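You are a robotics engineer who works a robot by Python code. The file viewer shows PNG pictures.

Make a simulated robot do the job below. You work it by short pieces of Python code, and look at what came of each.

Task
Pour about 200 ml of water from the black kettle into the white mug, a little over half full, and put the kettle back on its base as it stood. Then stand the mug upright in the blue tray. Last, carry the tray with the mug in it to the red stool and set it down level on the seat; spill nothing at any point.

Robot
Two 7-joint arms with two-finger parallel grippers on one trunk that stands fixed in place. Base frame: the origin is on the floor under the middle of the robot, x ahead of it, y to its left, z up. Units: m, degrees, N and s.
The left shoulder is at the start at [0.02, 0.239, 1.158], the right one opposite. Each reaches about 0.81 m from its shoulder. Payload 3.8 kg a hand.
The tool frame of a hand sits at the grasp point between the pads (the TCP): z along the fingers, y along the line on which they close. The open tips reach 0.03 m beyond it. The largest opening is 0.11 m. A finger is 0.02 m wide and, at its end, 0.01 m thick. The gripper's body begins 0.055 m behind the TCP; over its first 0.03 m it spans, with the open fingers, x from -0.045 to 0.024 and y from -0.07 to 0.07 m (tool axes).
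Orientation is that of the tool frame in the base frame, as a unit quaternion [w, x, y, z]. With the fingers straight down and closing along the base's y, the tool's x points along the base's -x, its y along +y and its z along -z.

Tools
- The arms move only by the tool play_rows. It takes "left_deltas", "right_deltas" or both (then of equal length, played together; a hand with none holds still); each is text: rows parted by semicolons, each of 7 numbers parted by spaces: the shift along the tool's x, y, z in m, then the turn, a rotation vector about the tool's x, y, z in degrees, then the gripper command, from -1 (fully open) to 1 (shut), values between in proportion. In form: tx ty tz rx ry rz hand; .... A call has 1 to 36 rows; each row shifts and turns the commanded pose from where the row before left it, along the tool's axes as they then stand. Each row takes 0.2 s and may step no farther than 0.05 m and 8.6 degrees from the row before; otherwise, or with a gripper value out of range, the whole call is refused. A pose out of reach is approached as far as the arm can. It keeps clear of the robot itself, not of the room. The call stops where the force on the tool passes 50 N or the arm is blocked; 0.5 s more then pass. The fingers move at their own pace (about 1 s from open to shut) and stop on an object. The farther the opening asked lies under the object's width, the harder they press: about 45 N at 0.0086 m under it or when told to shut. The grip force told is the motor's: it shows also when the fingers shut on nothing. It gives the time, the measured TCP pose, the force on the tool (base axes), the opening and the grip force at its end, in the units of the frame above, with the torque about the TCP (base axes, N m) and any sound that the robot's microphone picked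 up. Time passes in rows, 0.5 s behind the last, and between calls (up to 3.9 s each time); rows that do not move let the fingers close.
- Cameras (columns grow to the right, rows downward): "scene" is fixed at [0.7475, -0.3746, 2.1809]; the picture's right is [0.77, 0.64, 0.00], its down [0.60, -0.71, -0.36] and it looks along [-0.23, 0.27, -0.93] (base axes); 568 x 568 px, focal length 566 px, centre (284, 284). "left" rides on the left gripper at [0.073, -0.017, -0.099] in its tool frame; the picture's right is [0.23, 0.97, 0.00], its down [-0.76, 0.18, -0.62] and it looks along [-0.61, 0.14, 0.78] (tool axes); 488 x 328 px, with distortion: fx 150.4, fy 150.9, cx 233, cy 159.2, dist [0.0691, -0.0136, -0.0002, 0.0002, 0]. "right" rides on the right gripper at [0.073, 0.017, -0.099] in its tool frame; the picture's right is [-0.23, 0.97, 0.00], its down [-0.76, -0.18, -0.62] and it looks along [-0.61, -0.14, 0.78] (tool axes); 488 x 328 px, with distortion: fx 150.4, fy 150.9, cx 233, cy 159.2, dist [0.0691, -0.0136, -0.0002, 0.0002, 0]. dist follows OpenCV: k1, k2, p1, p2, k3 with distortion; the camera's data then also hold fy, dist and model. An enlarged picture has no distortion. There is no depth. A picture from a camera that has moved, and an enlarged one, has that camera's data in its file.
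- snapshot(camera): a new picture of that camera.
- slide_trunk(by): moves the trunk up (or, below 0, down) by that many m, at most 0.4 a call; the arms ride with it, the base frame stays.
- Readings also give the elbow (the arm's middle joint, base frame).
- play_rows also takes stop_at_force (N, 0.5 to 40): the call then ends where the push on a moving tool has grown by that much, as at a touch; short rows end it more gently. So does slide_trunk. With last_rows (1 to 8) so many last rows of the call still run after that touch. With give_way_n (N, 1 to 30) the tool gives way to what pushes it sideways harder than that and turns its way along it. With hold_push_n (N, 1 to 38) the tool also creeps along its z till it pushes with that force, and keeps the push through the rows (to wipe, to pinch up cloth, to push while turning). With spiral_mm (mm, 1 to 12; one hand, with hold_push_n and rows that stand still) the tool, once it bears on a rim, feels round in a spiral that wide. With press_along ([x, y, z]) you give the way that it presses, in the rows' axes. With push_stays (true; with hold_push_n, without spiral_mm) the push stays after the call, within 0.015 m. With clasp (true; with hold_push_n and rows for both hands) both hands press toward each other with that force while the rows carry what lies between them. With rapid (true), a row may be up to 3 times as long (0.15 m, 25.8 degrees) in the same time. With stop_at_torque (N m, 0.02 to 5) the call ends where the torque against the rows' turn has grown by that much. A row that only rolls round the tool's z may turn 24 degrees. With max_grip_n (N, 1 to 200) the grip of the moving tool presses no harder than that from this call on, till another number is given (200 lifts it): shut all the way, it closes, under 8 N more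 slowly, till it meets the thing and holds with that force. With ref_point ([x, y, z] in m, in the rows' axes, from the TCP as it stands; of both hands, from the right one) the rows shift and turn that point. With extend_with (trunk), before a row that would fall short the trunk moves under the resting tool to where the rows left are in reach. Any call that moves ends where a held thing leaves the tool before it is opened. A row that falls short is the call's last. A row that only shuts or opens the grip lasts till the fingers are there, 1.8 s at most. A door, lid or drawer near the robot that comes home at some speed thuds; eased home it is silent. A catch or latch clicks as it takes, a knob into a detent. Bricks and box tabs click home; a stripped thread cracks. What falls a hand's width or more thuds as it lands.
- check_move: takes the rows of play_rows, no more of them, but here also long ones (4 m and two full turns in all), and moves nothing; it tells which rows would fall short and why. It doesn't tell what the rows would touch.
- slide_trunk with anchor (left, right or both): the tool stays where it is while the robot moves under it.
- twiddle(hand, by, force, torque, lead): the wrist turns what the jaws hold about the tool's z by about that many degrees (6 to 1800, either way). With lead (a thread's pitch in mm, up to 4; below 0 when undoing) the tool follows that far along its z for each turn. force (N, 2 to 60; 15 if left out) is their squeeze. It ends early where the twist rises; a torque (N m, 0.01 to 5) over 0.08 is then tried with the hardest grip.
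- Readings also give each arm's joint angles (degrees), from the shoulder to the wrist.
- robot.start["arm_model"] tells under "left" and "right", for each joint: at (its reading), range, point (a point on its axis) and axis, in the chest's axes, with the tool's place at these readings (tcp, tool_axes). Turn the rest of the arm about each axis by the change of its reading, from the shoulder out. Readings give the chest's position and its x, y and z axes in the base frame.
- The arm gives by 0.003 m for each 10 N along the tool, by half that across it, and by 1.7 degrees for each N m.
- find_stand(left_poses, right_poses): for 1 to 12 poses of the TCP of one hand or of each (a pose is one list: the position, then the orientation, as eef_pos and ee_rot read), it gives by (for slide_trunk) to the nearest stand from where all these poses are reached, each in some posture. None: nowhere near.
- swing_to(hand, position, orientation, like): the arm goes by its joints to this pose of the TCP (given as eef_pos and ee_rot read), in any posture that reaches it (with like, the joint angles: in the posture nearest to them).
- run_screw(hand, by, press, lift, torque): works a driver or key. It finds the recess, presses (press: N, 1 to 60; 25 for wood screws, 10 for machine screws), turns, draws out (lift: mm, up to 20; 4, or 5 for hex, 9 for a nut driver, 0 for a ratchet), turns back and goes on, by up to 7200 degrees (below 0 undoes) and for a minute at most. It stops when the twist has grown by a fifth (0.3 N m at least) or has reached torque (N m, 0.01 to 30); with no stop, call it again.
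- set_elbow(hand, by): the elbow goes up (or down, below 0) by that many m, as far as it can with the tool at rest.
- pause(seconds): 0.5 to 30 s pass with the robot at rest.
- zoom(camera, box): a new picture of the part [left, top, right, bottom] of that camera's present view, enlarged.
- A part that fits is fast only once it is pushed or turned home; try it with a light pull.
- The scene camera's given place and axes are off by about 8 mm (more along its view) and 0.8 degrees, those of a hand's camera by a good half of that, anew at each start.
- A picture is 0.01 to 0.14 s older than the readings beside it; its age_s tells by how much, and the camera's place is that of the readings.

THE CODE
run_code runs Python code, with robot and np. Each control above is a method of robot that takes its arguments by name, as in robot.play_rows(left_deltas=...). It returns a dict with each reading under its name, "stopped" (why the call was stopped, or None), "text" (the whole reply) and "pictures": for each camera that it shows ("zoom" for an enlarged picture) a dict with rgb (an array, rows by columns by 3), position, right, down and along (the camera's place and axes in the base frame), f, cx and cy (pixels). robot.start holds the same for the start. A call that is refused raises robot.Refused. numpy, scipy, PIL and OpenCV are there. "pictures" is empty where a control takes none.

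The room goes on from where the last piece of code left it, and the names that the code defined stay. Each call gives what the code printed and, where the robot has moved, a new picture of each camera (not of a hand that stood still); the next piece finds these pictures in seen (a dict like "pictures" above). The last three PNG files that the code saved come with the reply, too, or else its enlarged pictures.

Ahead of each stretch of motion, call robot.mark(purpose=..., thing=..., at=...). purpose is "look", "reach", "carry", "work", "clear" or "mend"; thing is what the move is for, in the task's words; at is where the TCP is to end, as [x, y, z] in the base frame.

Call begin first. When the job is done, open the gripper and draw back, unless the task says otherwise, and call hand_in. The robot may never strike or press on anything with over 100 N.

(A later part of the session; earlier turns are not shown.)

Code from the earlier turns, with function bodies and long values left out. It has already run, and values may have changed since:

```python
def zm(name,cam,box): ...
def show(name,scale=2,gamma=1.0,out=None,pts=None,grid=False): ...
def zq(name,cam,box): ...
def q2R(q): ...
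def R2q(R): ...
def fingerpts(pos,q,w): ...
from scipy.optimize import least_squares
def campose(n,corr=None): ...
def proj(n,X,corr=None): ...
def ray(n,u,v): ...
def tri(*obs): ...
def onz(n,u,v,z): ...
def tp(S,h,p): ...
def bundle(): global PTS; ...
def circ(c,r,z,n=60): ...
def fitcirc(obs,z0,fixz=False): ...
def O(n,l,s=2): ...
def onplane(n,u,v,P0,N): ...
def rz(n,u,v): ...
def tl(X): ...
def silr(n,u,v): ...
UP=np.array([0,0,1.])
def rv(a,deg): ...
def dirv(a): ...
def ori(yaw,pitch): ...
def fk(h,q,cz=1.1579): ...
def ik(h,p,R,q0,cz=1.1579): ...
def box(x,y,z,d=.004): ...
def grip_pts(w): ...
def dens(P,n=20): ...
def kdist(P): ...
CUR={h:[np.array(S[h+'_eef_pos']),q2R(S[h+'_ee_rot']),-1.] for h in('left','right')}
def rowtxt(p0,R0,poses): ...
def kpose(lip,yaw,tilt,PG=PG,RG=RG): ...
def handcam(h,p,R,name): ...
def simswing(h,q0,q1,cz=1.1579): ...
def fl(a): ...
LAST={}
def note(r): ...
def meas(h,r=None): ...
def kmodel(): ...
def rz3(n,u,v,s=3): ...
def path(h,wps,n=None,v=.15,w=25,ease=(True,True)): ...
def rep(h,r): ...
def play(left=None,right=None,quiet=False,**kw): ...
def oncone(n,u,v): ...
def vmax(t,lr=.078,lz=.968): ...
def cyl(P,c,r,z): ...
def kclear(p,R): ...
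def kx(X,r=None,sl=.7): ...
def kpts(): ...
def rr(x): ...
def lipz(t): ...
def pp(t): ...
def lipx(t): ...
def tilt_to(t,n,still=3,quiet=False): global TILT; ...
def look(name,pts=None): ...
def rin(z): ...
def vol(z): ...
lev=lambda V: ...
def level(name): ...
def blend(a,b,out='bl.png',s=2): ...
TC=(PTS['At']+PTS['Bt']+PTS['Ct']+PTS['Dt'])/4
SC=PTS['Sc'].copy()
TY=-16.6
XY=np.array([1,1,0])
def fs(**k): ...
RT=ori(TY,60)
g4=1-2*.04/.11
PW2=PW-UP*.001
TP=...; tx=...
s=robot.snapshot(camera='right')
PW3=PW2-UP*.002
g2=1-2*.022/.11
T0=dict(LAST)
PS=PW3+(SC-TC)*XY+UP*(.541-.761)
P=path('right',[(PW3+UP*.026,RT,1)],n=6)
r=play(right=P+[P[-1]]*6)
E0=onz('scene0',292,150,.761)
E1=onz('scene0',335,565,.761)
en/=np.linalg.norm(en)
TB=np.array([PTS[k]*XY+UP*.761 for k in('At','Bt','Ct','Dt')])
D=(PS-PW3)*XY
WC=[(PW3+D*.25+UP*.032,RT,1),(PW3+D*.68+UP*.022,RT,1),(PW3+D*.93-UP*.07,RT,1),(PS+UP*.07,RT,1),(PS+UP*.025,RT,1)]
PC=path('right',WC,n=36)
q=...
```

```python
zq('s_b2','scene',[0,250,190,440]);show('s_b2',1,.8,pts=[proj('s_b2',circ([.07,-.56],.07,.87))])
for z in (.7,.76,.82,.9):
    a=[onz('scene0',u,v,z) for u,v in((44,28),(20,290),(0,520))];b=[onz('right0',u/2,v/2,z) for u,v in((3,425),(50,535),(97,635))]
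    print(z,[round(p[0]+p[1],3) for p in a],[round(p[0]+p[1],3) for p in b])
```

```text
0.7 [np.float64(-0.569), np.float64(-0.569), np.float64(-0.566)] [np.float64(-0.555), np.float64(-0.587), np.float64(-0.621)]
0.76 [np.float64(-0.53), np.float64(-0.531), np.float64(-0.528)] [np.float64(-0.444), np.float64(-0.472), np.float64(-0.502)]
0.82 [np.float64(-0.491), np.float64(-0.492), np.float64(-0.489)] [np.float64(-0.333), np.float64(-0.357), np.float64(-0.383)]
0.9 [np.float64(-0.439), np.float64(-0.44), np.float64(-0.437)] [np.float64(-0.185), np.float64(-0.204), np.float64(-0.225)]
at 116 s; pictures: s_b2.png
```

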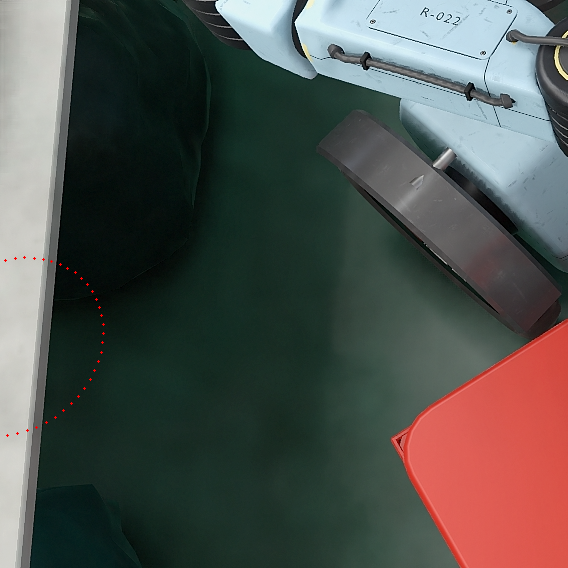

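```python
RT2=rv(dirv(TY),.5)@RT
PC=path('right',[(p,RT2,1) for p,R,g_ in WC],n=36)
r=play(right=PC);print(r['right_joint angles'],r['right_elbow'])
zq('r_t7','right',[130,10,488,230]);blend('r_t4','r_t7',s=2)
zq('s_st3','scene',[115,320,300,505]);show('s_st3',2,.8,pts=[proj('s_st3',tx(TP)),proj('s_st3',tx(TB)*XY+UP*.541)])
print(tx(TB),tx(TB).mean(0),SC)
```

```text
right t 123.2 p [ 0.3793 -0.4281  0.607 ] dp [ 1.3 -1.8  2. ] dR [-0.08 -0.04 -0.08] F [-0.3, 0.3, -6.0] T [-0.76, 0.29, 0.03] w 0.0039 45.5 stop None
[83.1, 81.6, -120.5, 119.2, -147.0, 48.3, -97.4] [0.0935, -0.555, 0.9356]
[[ 0.2615 -0.3936  0.5657]
 [ 0.3177 -0.2042  0.5669]
 [ 0.5626 -0.2773  0.5652]
 [ 0.5054 -0.4678  0.564 ]] [ 0.4118 -0.3357  0.5654] [ 0.4112 -0.3349  0.5414]
at 123 s; pictures: scene, right, bl.png, s_st3.png
```

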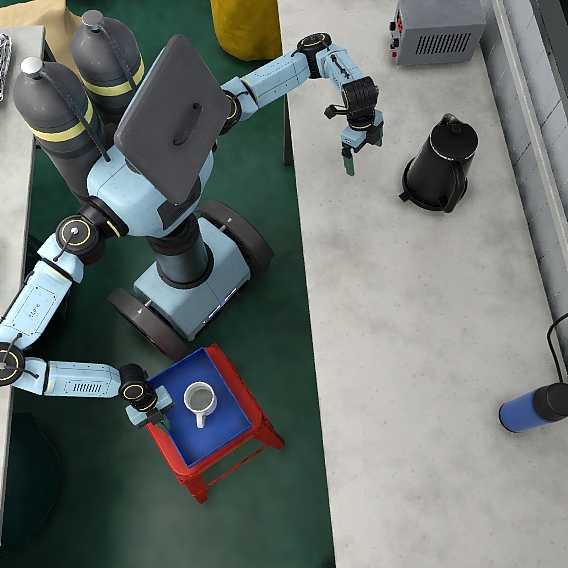

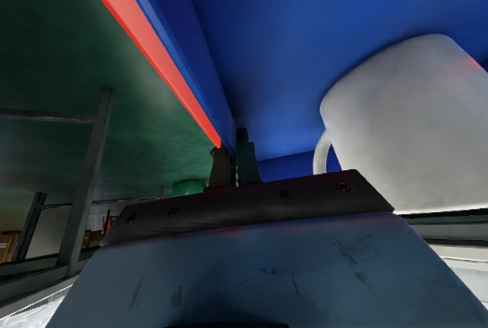

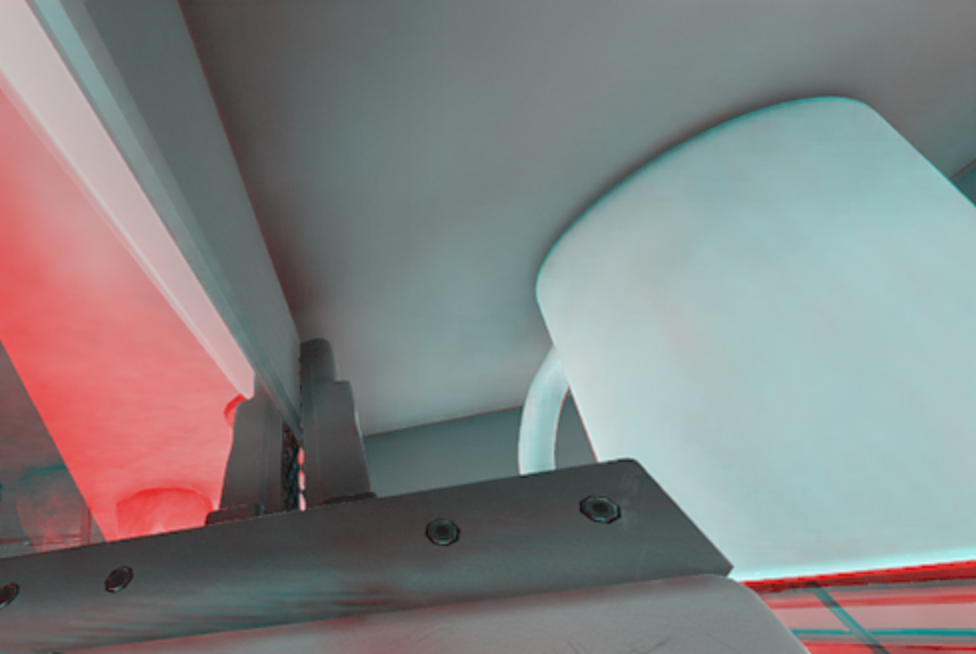

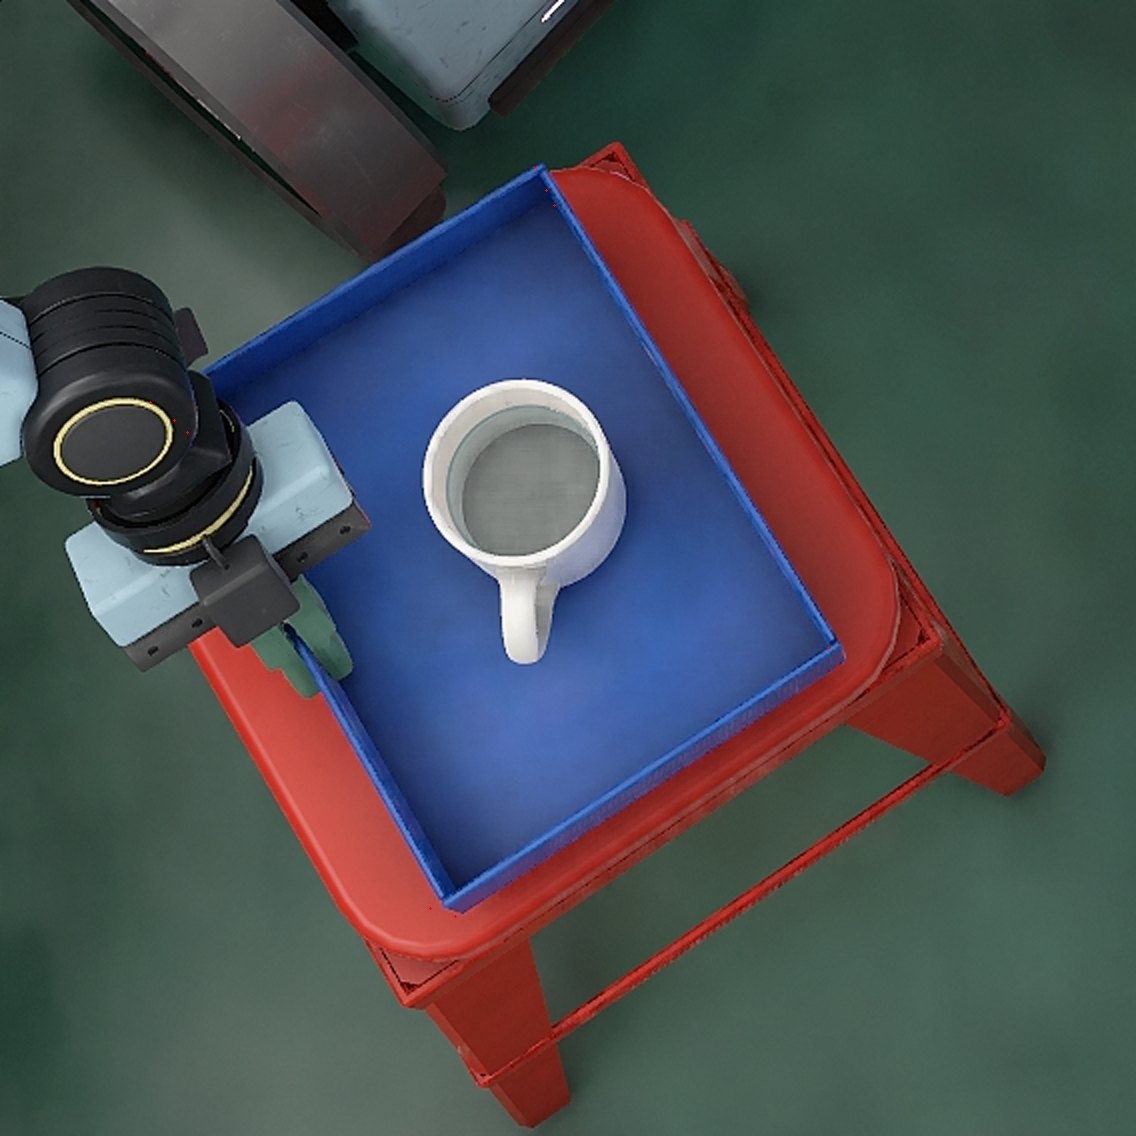

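```python
RT3=rv(dirv(TY+90),-.35)@RT2;PS2=PS-dirv(TY+90)*.003+dirv(TY)*.002
r=play(right=path('right',[(PS2+UP*.01,RT3,1),(PS2-UP*.012,RT3,1)],n=15),stop_at_force=6)
print(tx(TB))
zq('r_t8','right',[130,10,488,230]);blend('r_t7','r_t8',s=2)
zq('s_st4','scene',[115,330,300,515]);blend('s_stool','s_st4',out='bl2.png')
```

```text
right t 125.9 p [ 0.3798 -0.432   0.5827] dp [ 0.8 -2.2 14.7] dR [ 0.1  -0.08 -0.17] F [-0.3, -0.3, -7.8] T [-0.76, 0.25, -0.01] w 0.0039 45.3 stop stopped in row 11 (right hand): the force on the tool changed by as much as was asked; the commanded pose now lies on the row's line, as far along as the tool got
clock: 125.9
left_eef_pos: [0.3602, 0.4194, 0.9098]
left_ee_rot: [0.124, 0.0, 0.992, -0.002]
left_wrist_force: [0.1, 1.0, 0.7]
left_ft_torque: [0.01, 0.01, -0.03]
left_width: 0.1098
left_grip_force: 0.0
left_joint angles: [61.2, 81.1, -31.9, 117.9, 92.0, -106.2, 33.9]
left_elbow: [0.0901, 0.5557, 0.9515]
right_eef_pos: [0.3798, -0.432, 0.5827]
right_ee_rot: [0.26, 0.142, 0.954, -0.033]
right_wrist_force: [-0.3, -0.3, -7.8]
right_ft_torque: [-0.76, 0.25, -0.01]
right_width: 0.0039
right_grip_force: 45.3
right_joint angles: [79.3, 79.5, -121.0, 115.8, -151.4, 45.0, -93.3]
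right_elbow: [0.0993, -0.5515, 0.929]
right joints allow a turn about the tool's z of: [270.0, -90.0]
trunk travel left (down, up): [-0.056, 0.514]
chest position: [-0.0003, 0.0003, 0.9596]
chest axes: [[1.0, 0.0, -0.0003], [0.0, 1.0, 0.0002], [0.0003, -0.0002, 1.0]]
stopped in row 11 (right hand): the force on the tool changed by as much as was asked; the commanded pose now lies on the row's line, as far along as the tool got
[[ 0.2623 -0.3972  0.5407]
 [ 0.3188 -0.2079  0.5425]
 [ 0.5636 -0.2815  0.5423]
 [ 0.5062 -0.4718  0.5405]]
at 126 s; pictures: scene, right, bl.png, bl2.png
```

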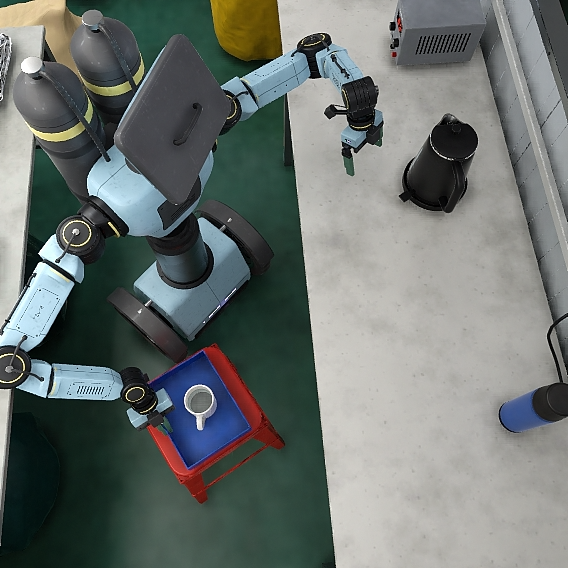

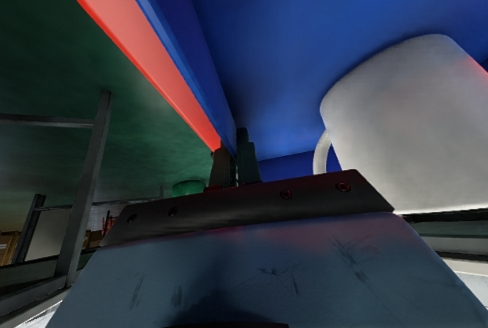

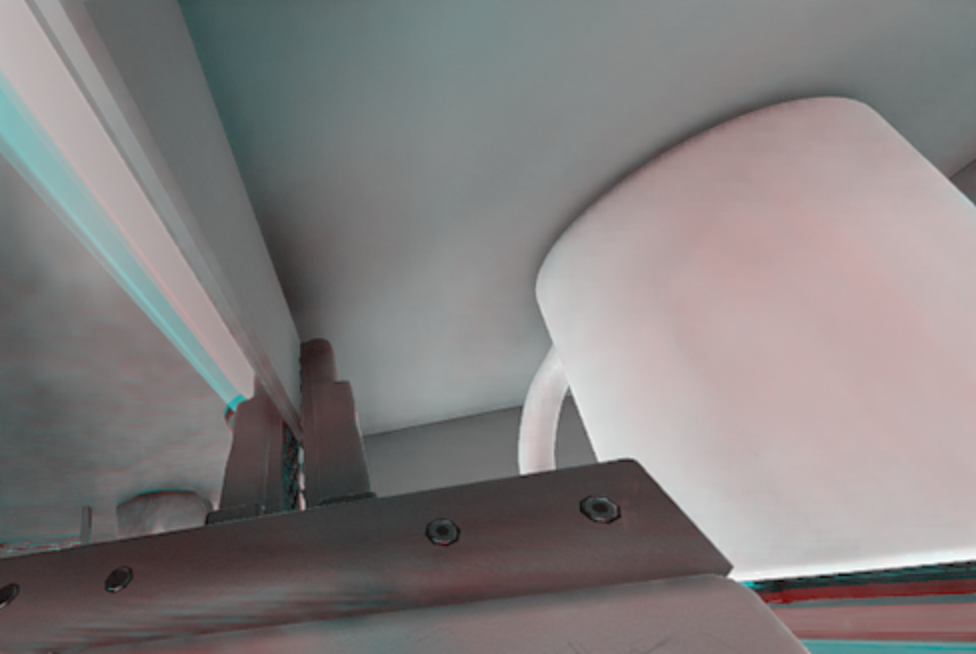

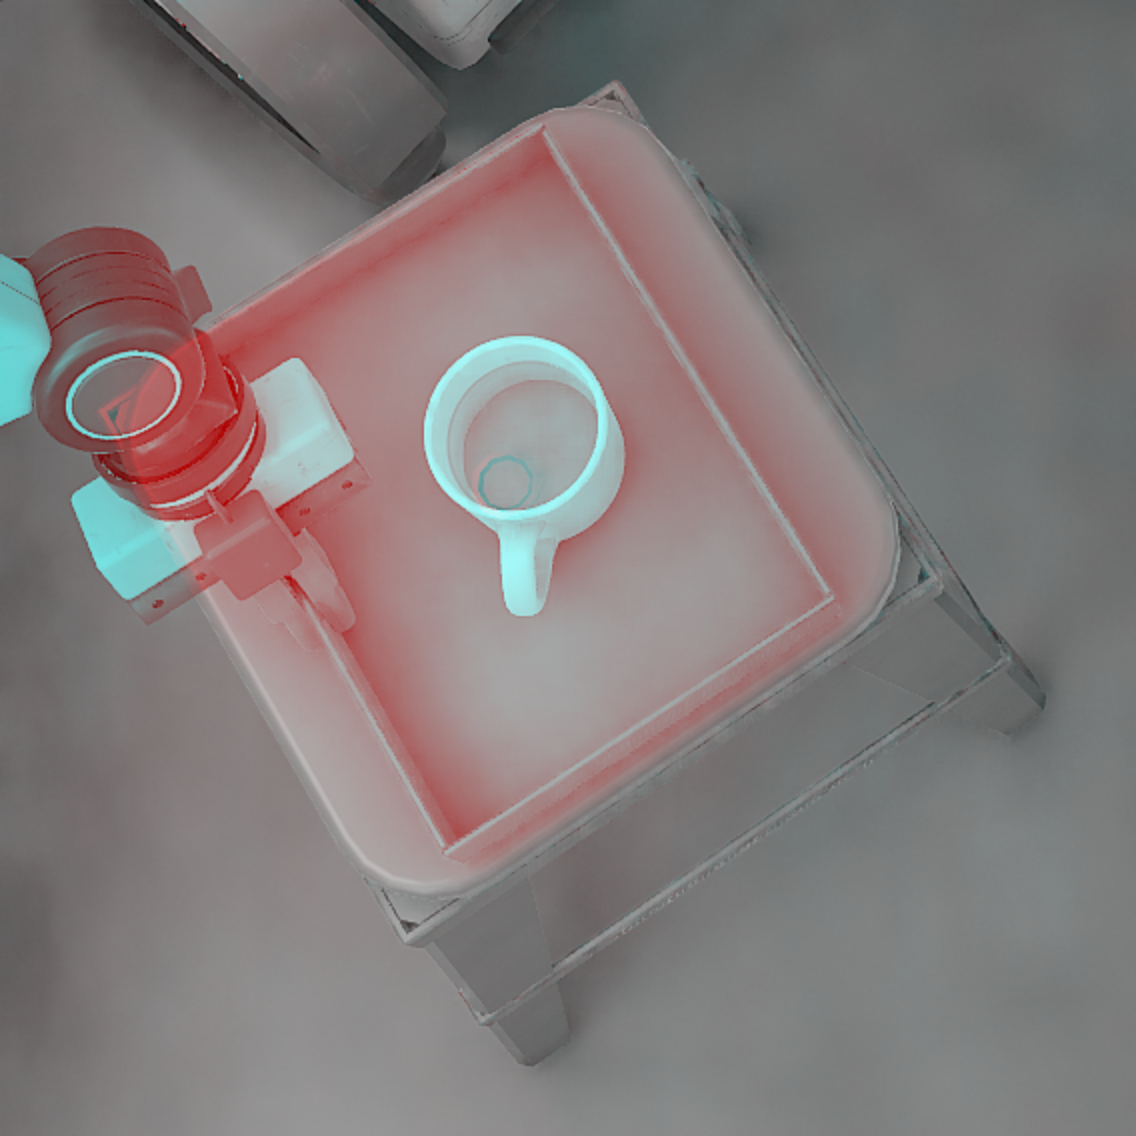

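```python
CUR['right'][0]=PS2*XY+UP*.5815;pc=CUR['right'][0]
P=path('right',[(pc-UP*.0032,RT3,1)],n=3)
r=play(right=P+[P[-1]]*2);print(r['right_mean force']);print(tx(TB))
```

```text
right t 127.0 p [ 0.3799 -0.4314  0.5817] dp [ 0.9 -1.6  3.4] dR [ 0.1  -0.08 -0.17] F [-1.7, -1.4, 0.9] T [-0.84, -0.01, -0.04] w 0.0039 45.7 stop None
[-0.35, -2.02, 1.87]
[[ 0.2624 -0.3966  0.5397]
 [ 0.3189 -0.2073  0.5415]
 [ 0.5637 -0.2809  0.5413]
 [ 0.5063 -0.4712  0.5395]]
at 127 s; pictures: scene
```

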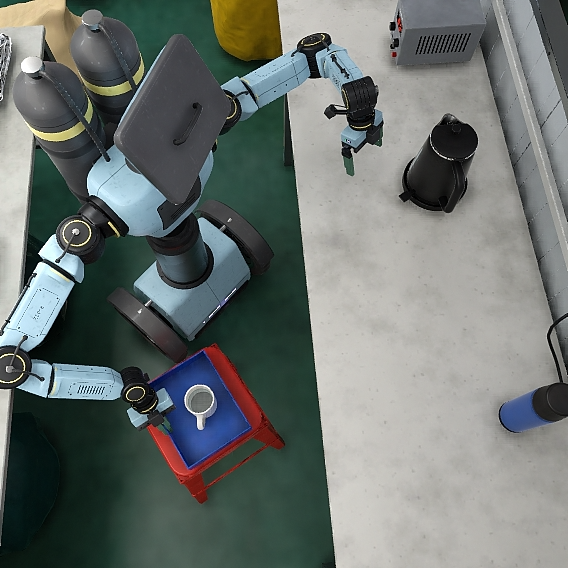

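```python
pc=CUR['right'][0]+UP*.0005;RT4=rv(dirv(TY),-1.2)@RT3
r=play(right=path('right',[(pc,RT4,1)],n=3))
end=pc+UP*.16-dirv(TY+90)*.03
robot.mark(purpose='clear',thing='blue tray',at=fl(end))
CUR['right'][2]=g4
P=[(pc,RT4,g4)]*3+path('right',[(pc+UP*.07-dirv(TY+90)*.002,RT4,g4),(end,RT,-1)],n=9)
r=play(right=P)
zq('s_f','scene',[115,330,300,515]);show('s_f',2,.8)
zq('r_f','right',[100,0,430,200]);show('r_f',3,.7)
zq('s_f2','scene',[295,100,555,360]);show('s_f2',2,.8)
```

```text
right t 127.8 p [ 0.3797 -0.4311  0.5817] dp [ 0.7 -1.3  2.9] dR [ 0.88 -0.48 -0.14] F [0.8, -1.3, -2.1] T [-0.25, 0.18, -0.05] w 0.0035 45.2 stop None
right t 132.0 p [ 0.3701 -0.4591  0.7413] dp [-0.3 -0.6  2.5] dR [-0.39 -0.55 -0.04] F [-0.4, -0.3, -0.3] T [0.0, 0.02, 0.01] w 0.1099 0.1 stop None
at 132 s; pictures: scene, right, s_f.png, r_f.png, s_f2.png
```

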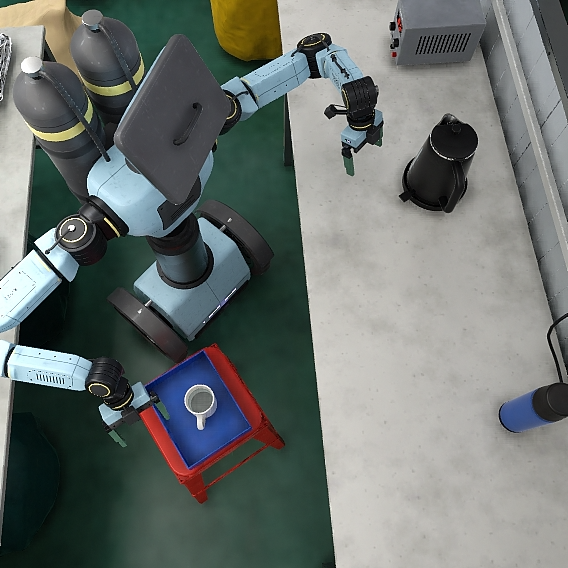

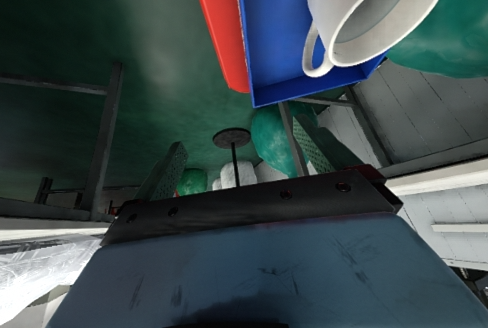

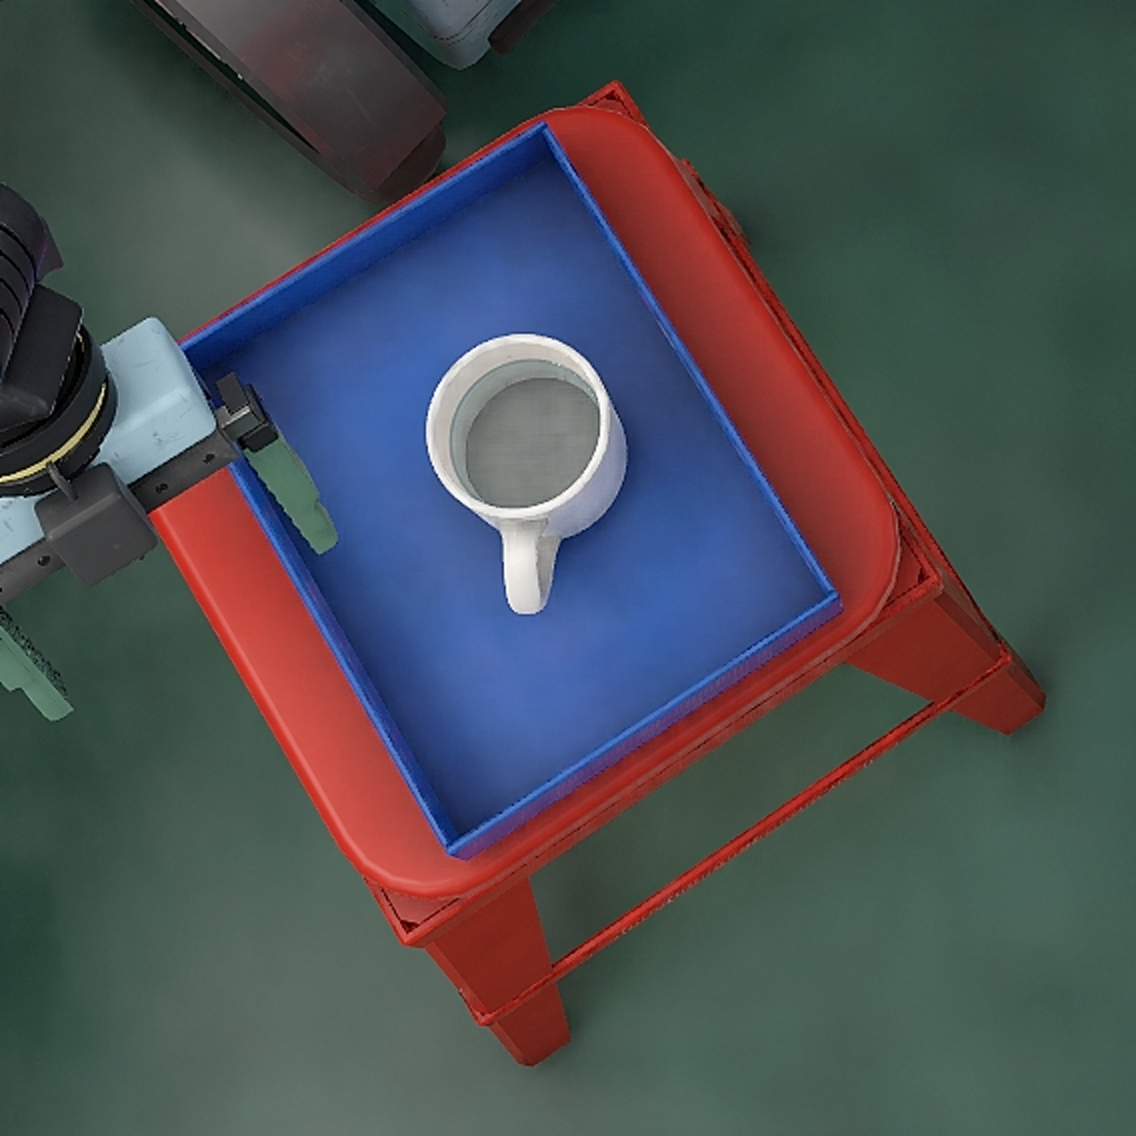

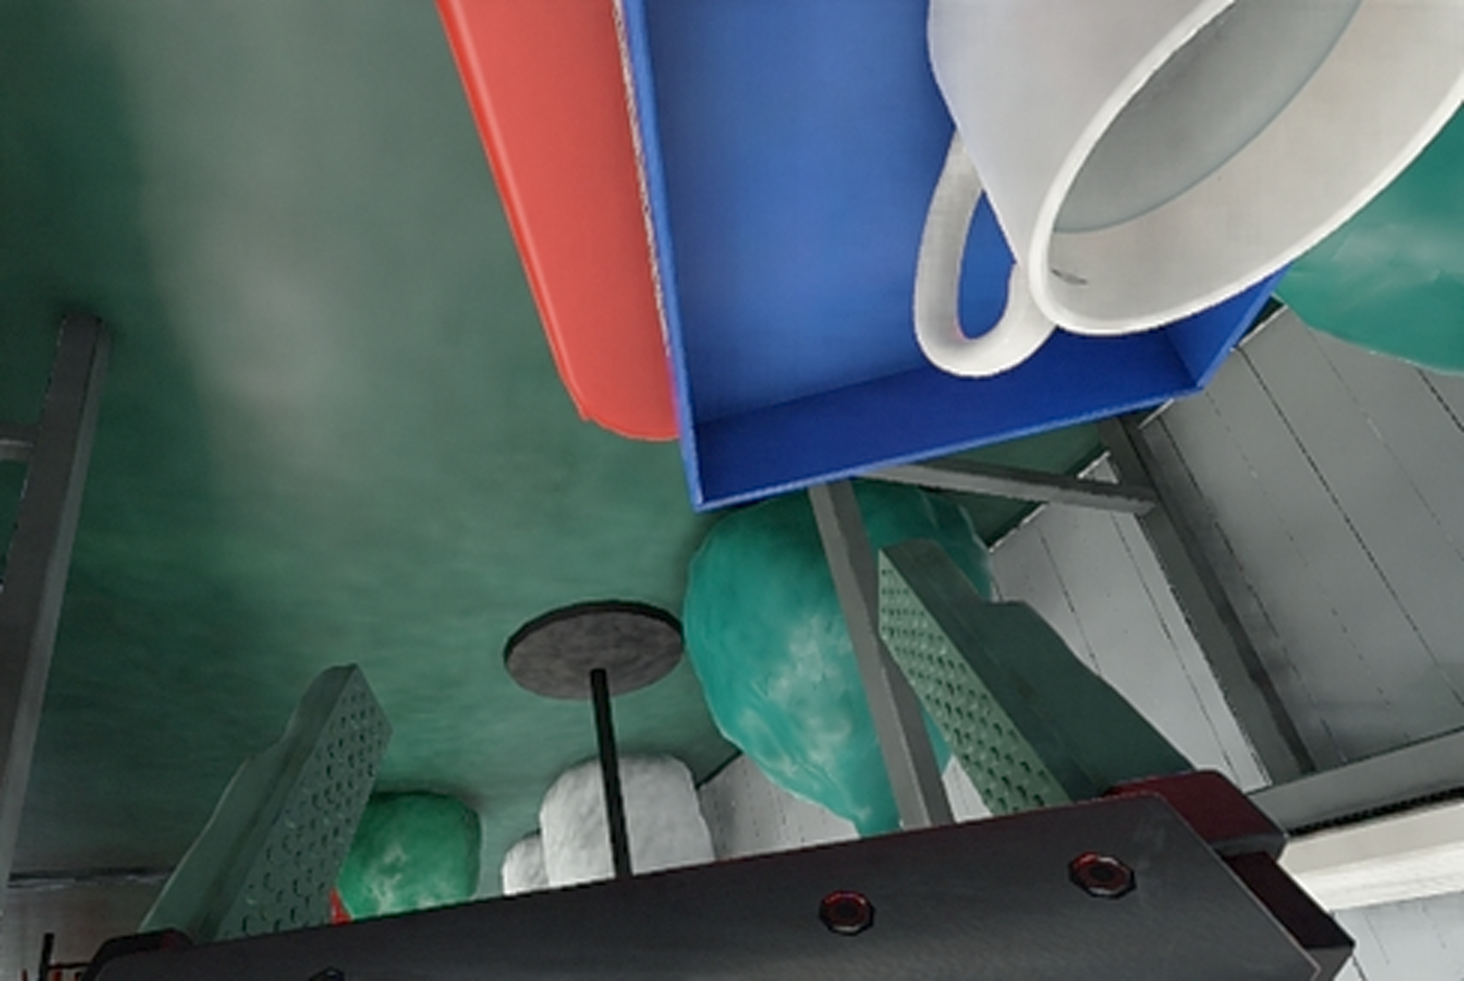

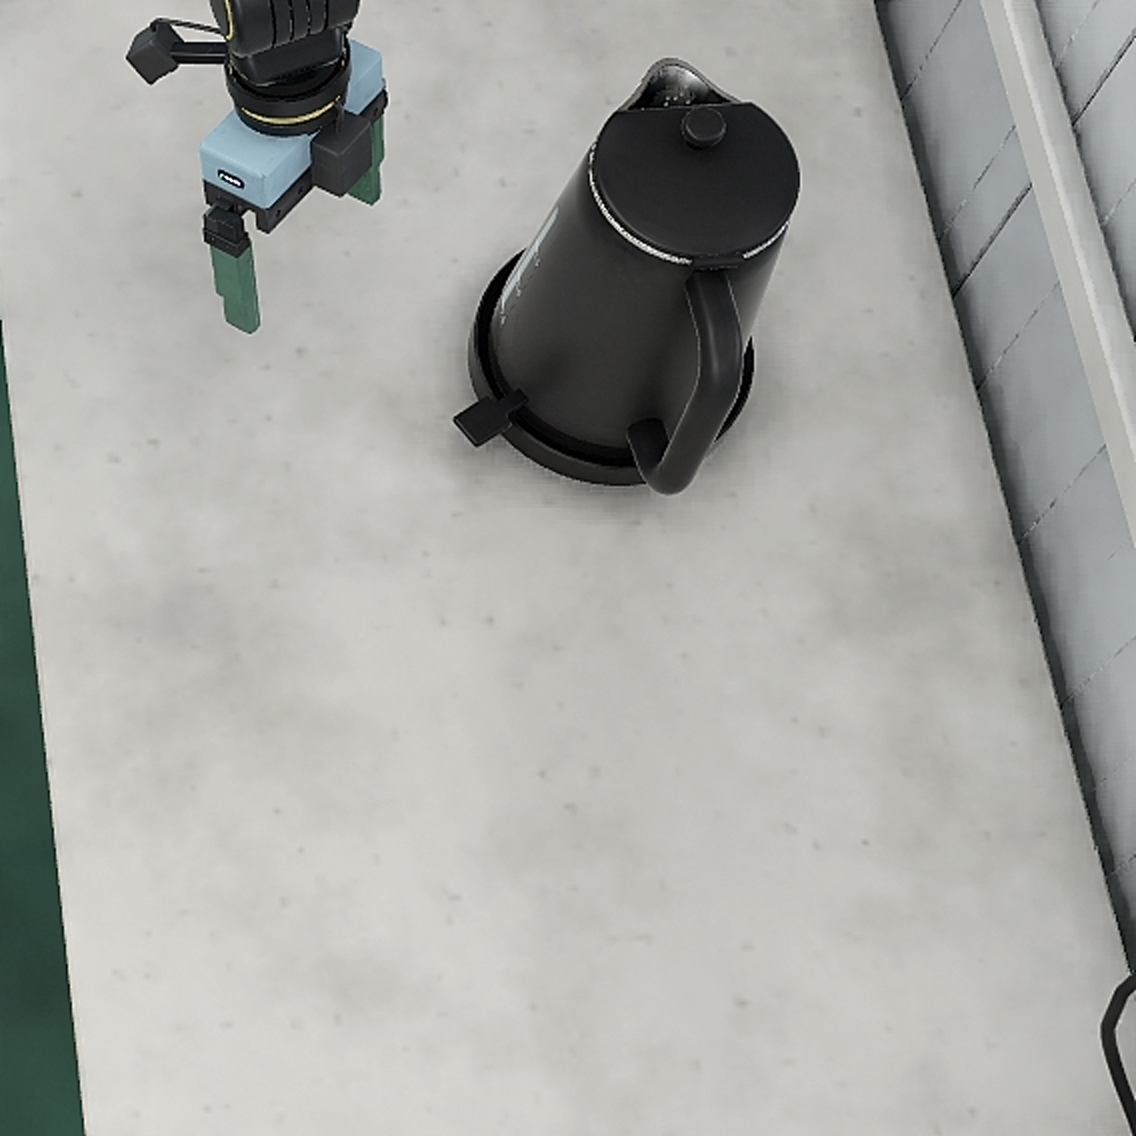

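```python
rim,e=fitcirc(O('s_f',[(434,428),(518,342),(602,425),(518,508),(459,368),(578,484)])+O('r_f',[(1047,272),(1110,322),(1300,245),(1150,72),(1400,150)],3),.638)
wat,e2=fitcirc(O('s_f',[(449,440),(530,360),(472,383),(585,382),(462,485)])+O('r_f',[(1065,233),(1150,210),(1250,135),(1330,45)],3),.607)
print(rim,e,wat,e2,'ml',vol(.854-(rim[3]-wat[3])))
print(tri(('s_f',448/2,854/2),('r_f',696/3,511/3)),tri(('s_f',838/2,597/2),('r_f',1201/3,392/3)))
```

```text
[ 0.4174 -0.3175  0.037   0.6371] 0.0029422361205712066 [ 0.4189 -0.317   0.0365  0.601 ] 0.0023833914154871155 ml 183.78740402863224
(array([ 0.5098, -0.4689,  0.5901]), [0.0022, 0.0022]) (array([ 0.5669, -0.2789,  0.589 ]), [0.0018, 0.0018])
at 132 s; pictures: none, as the robot has not moved
```

```python
def depth(n,rimp,watp,c0,s):
    f=least_squares(lambda x:[np.linalg.norm(onz(n,u/s,v/s,x[2])[:2]-x[:2])-.0358 for u,v in rimp]+[(x[2]-c0[2])*.05],c0);c=f.x
    w=least_squares(lambda d:[np.linalg.norm(onz(n,u/s,v/s,c[2]-d[0])[:2]-c[:2])-rin(.854-d[0]) for u,v in watp],[.032])
    print(n,c,np.abs(f.fun).max().round(4),'below rim',w.x,np.abs(w.fun).max().round(4),'ml',round(vol(.8535-w.x[0])))
depth('r_f',[(1047,272),(1110,322),(1300,245),(1150,72),(1400,150)],[(1065,233),(1150,210),(1250,135),(1330,45)],[.417,-.317,.638],3)
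depth('r_q10',[(526,595),(615,682),(985,465),(1054,305),(955,212),(760,280),(620,394)],[(560,614),(680,548),(790,440),(850,300)],[.3286,.4286,.8535],3)
depth('s_t2',[(526,445),(634,345),(752,458),(645,553)],[(620,386),(560,400),(690,415),(728,490)],[.611,.194,.858],2)
depth('s_t6',[(543,432),(651,333),(769,446),(662,540)],[(637,374),(577,388),(707,403),(745,478)],[.612,.2,.858],2)
```

```text
r_f [ 0.4147 -0.3219  0.6411] 0.001 below rim [0.0338] 0.0006 ml 191
r_q10 [0.3303 0.4277 0.8548] 0.0003 below rim [0.0329] 0.0002 ml 194
s_t2 [0.6112 0.1982 0.855 ] 0.0002 below rim [0.0333] 0.0002 ml 193
s_t6 [0.6127 0.2054 0.8545] 0.0003 below rim [0.0332] 0.0002 ml 193
at 132 s; pictures: none, as the robot has not moved
```

Request:
hand_in()

```text
Handed in.
```

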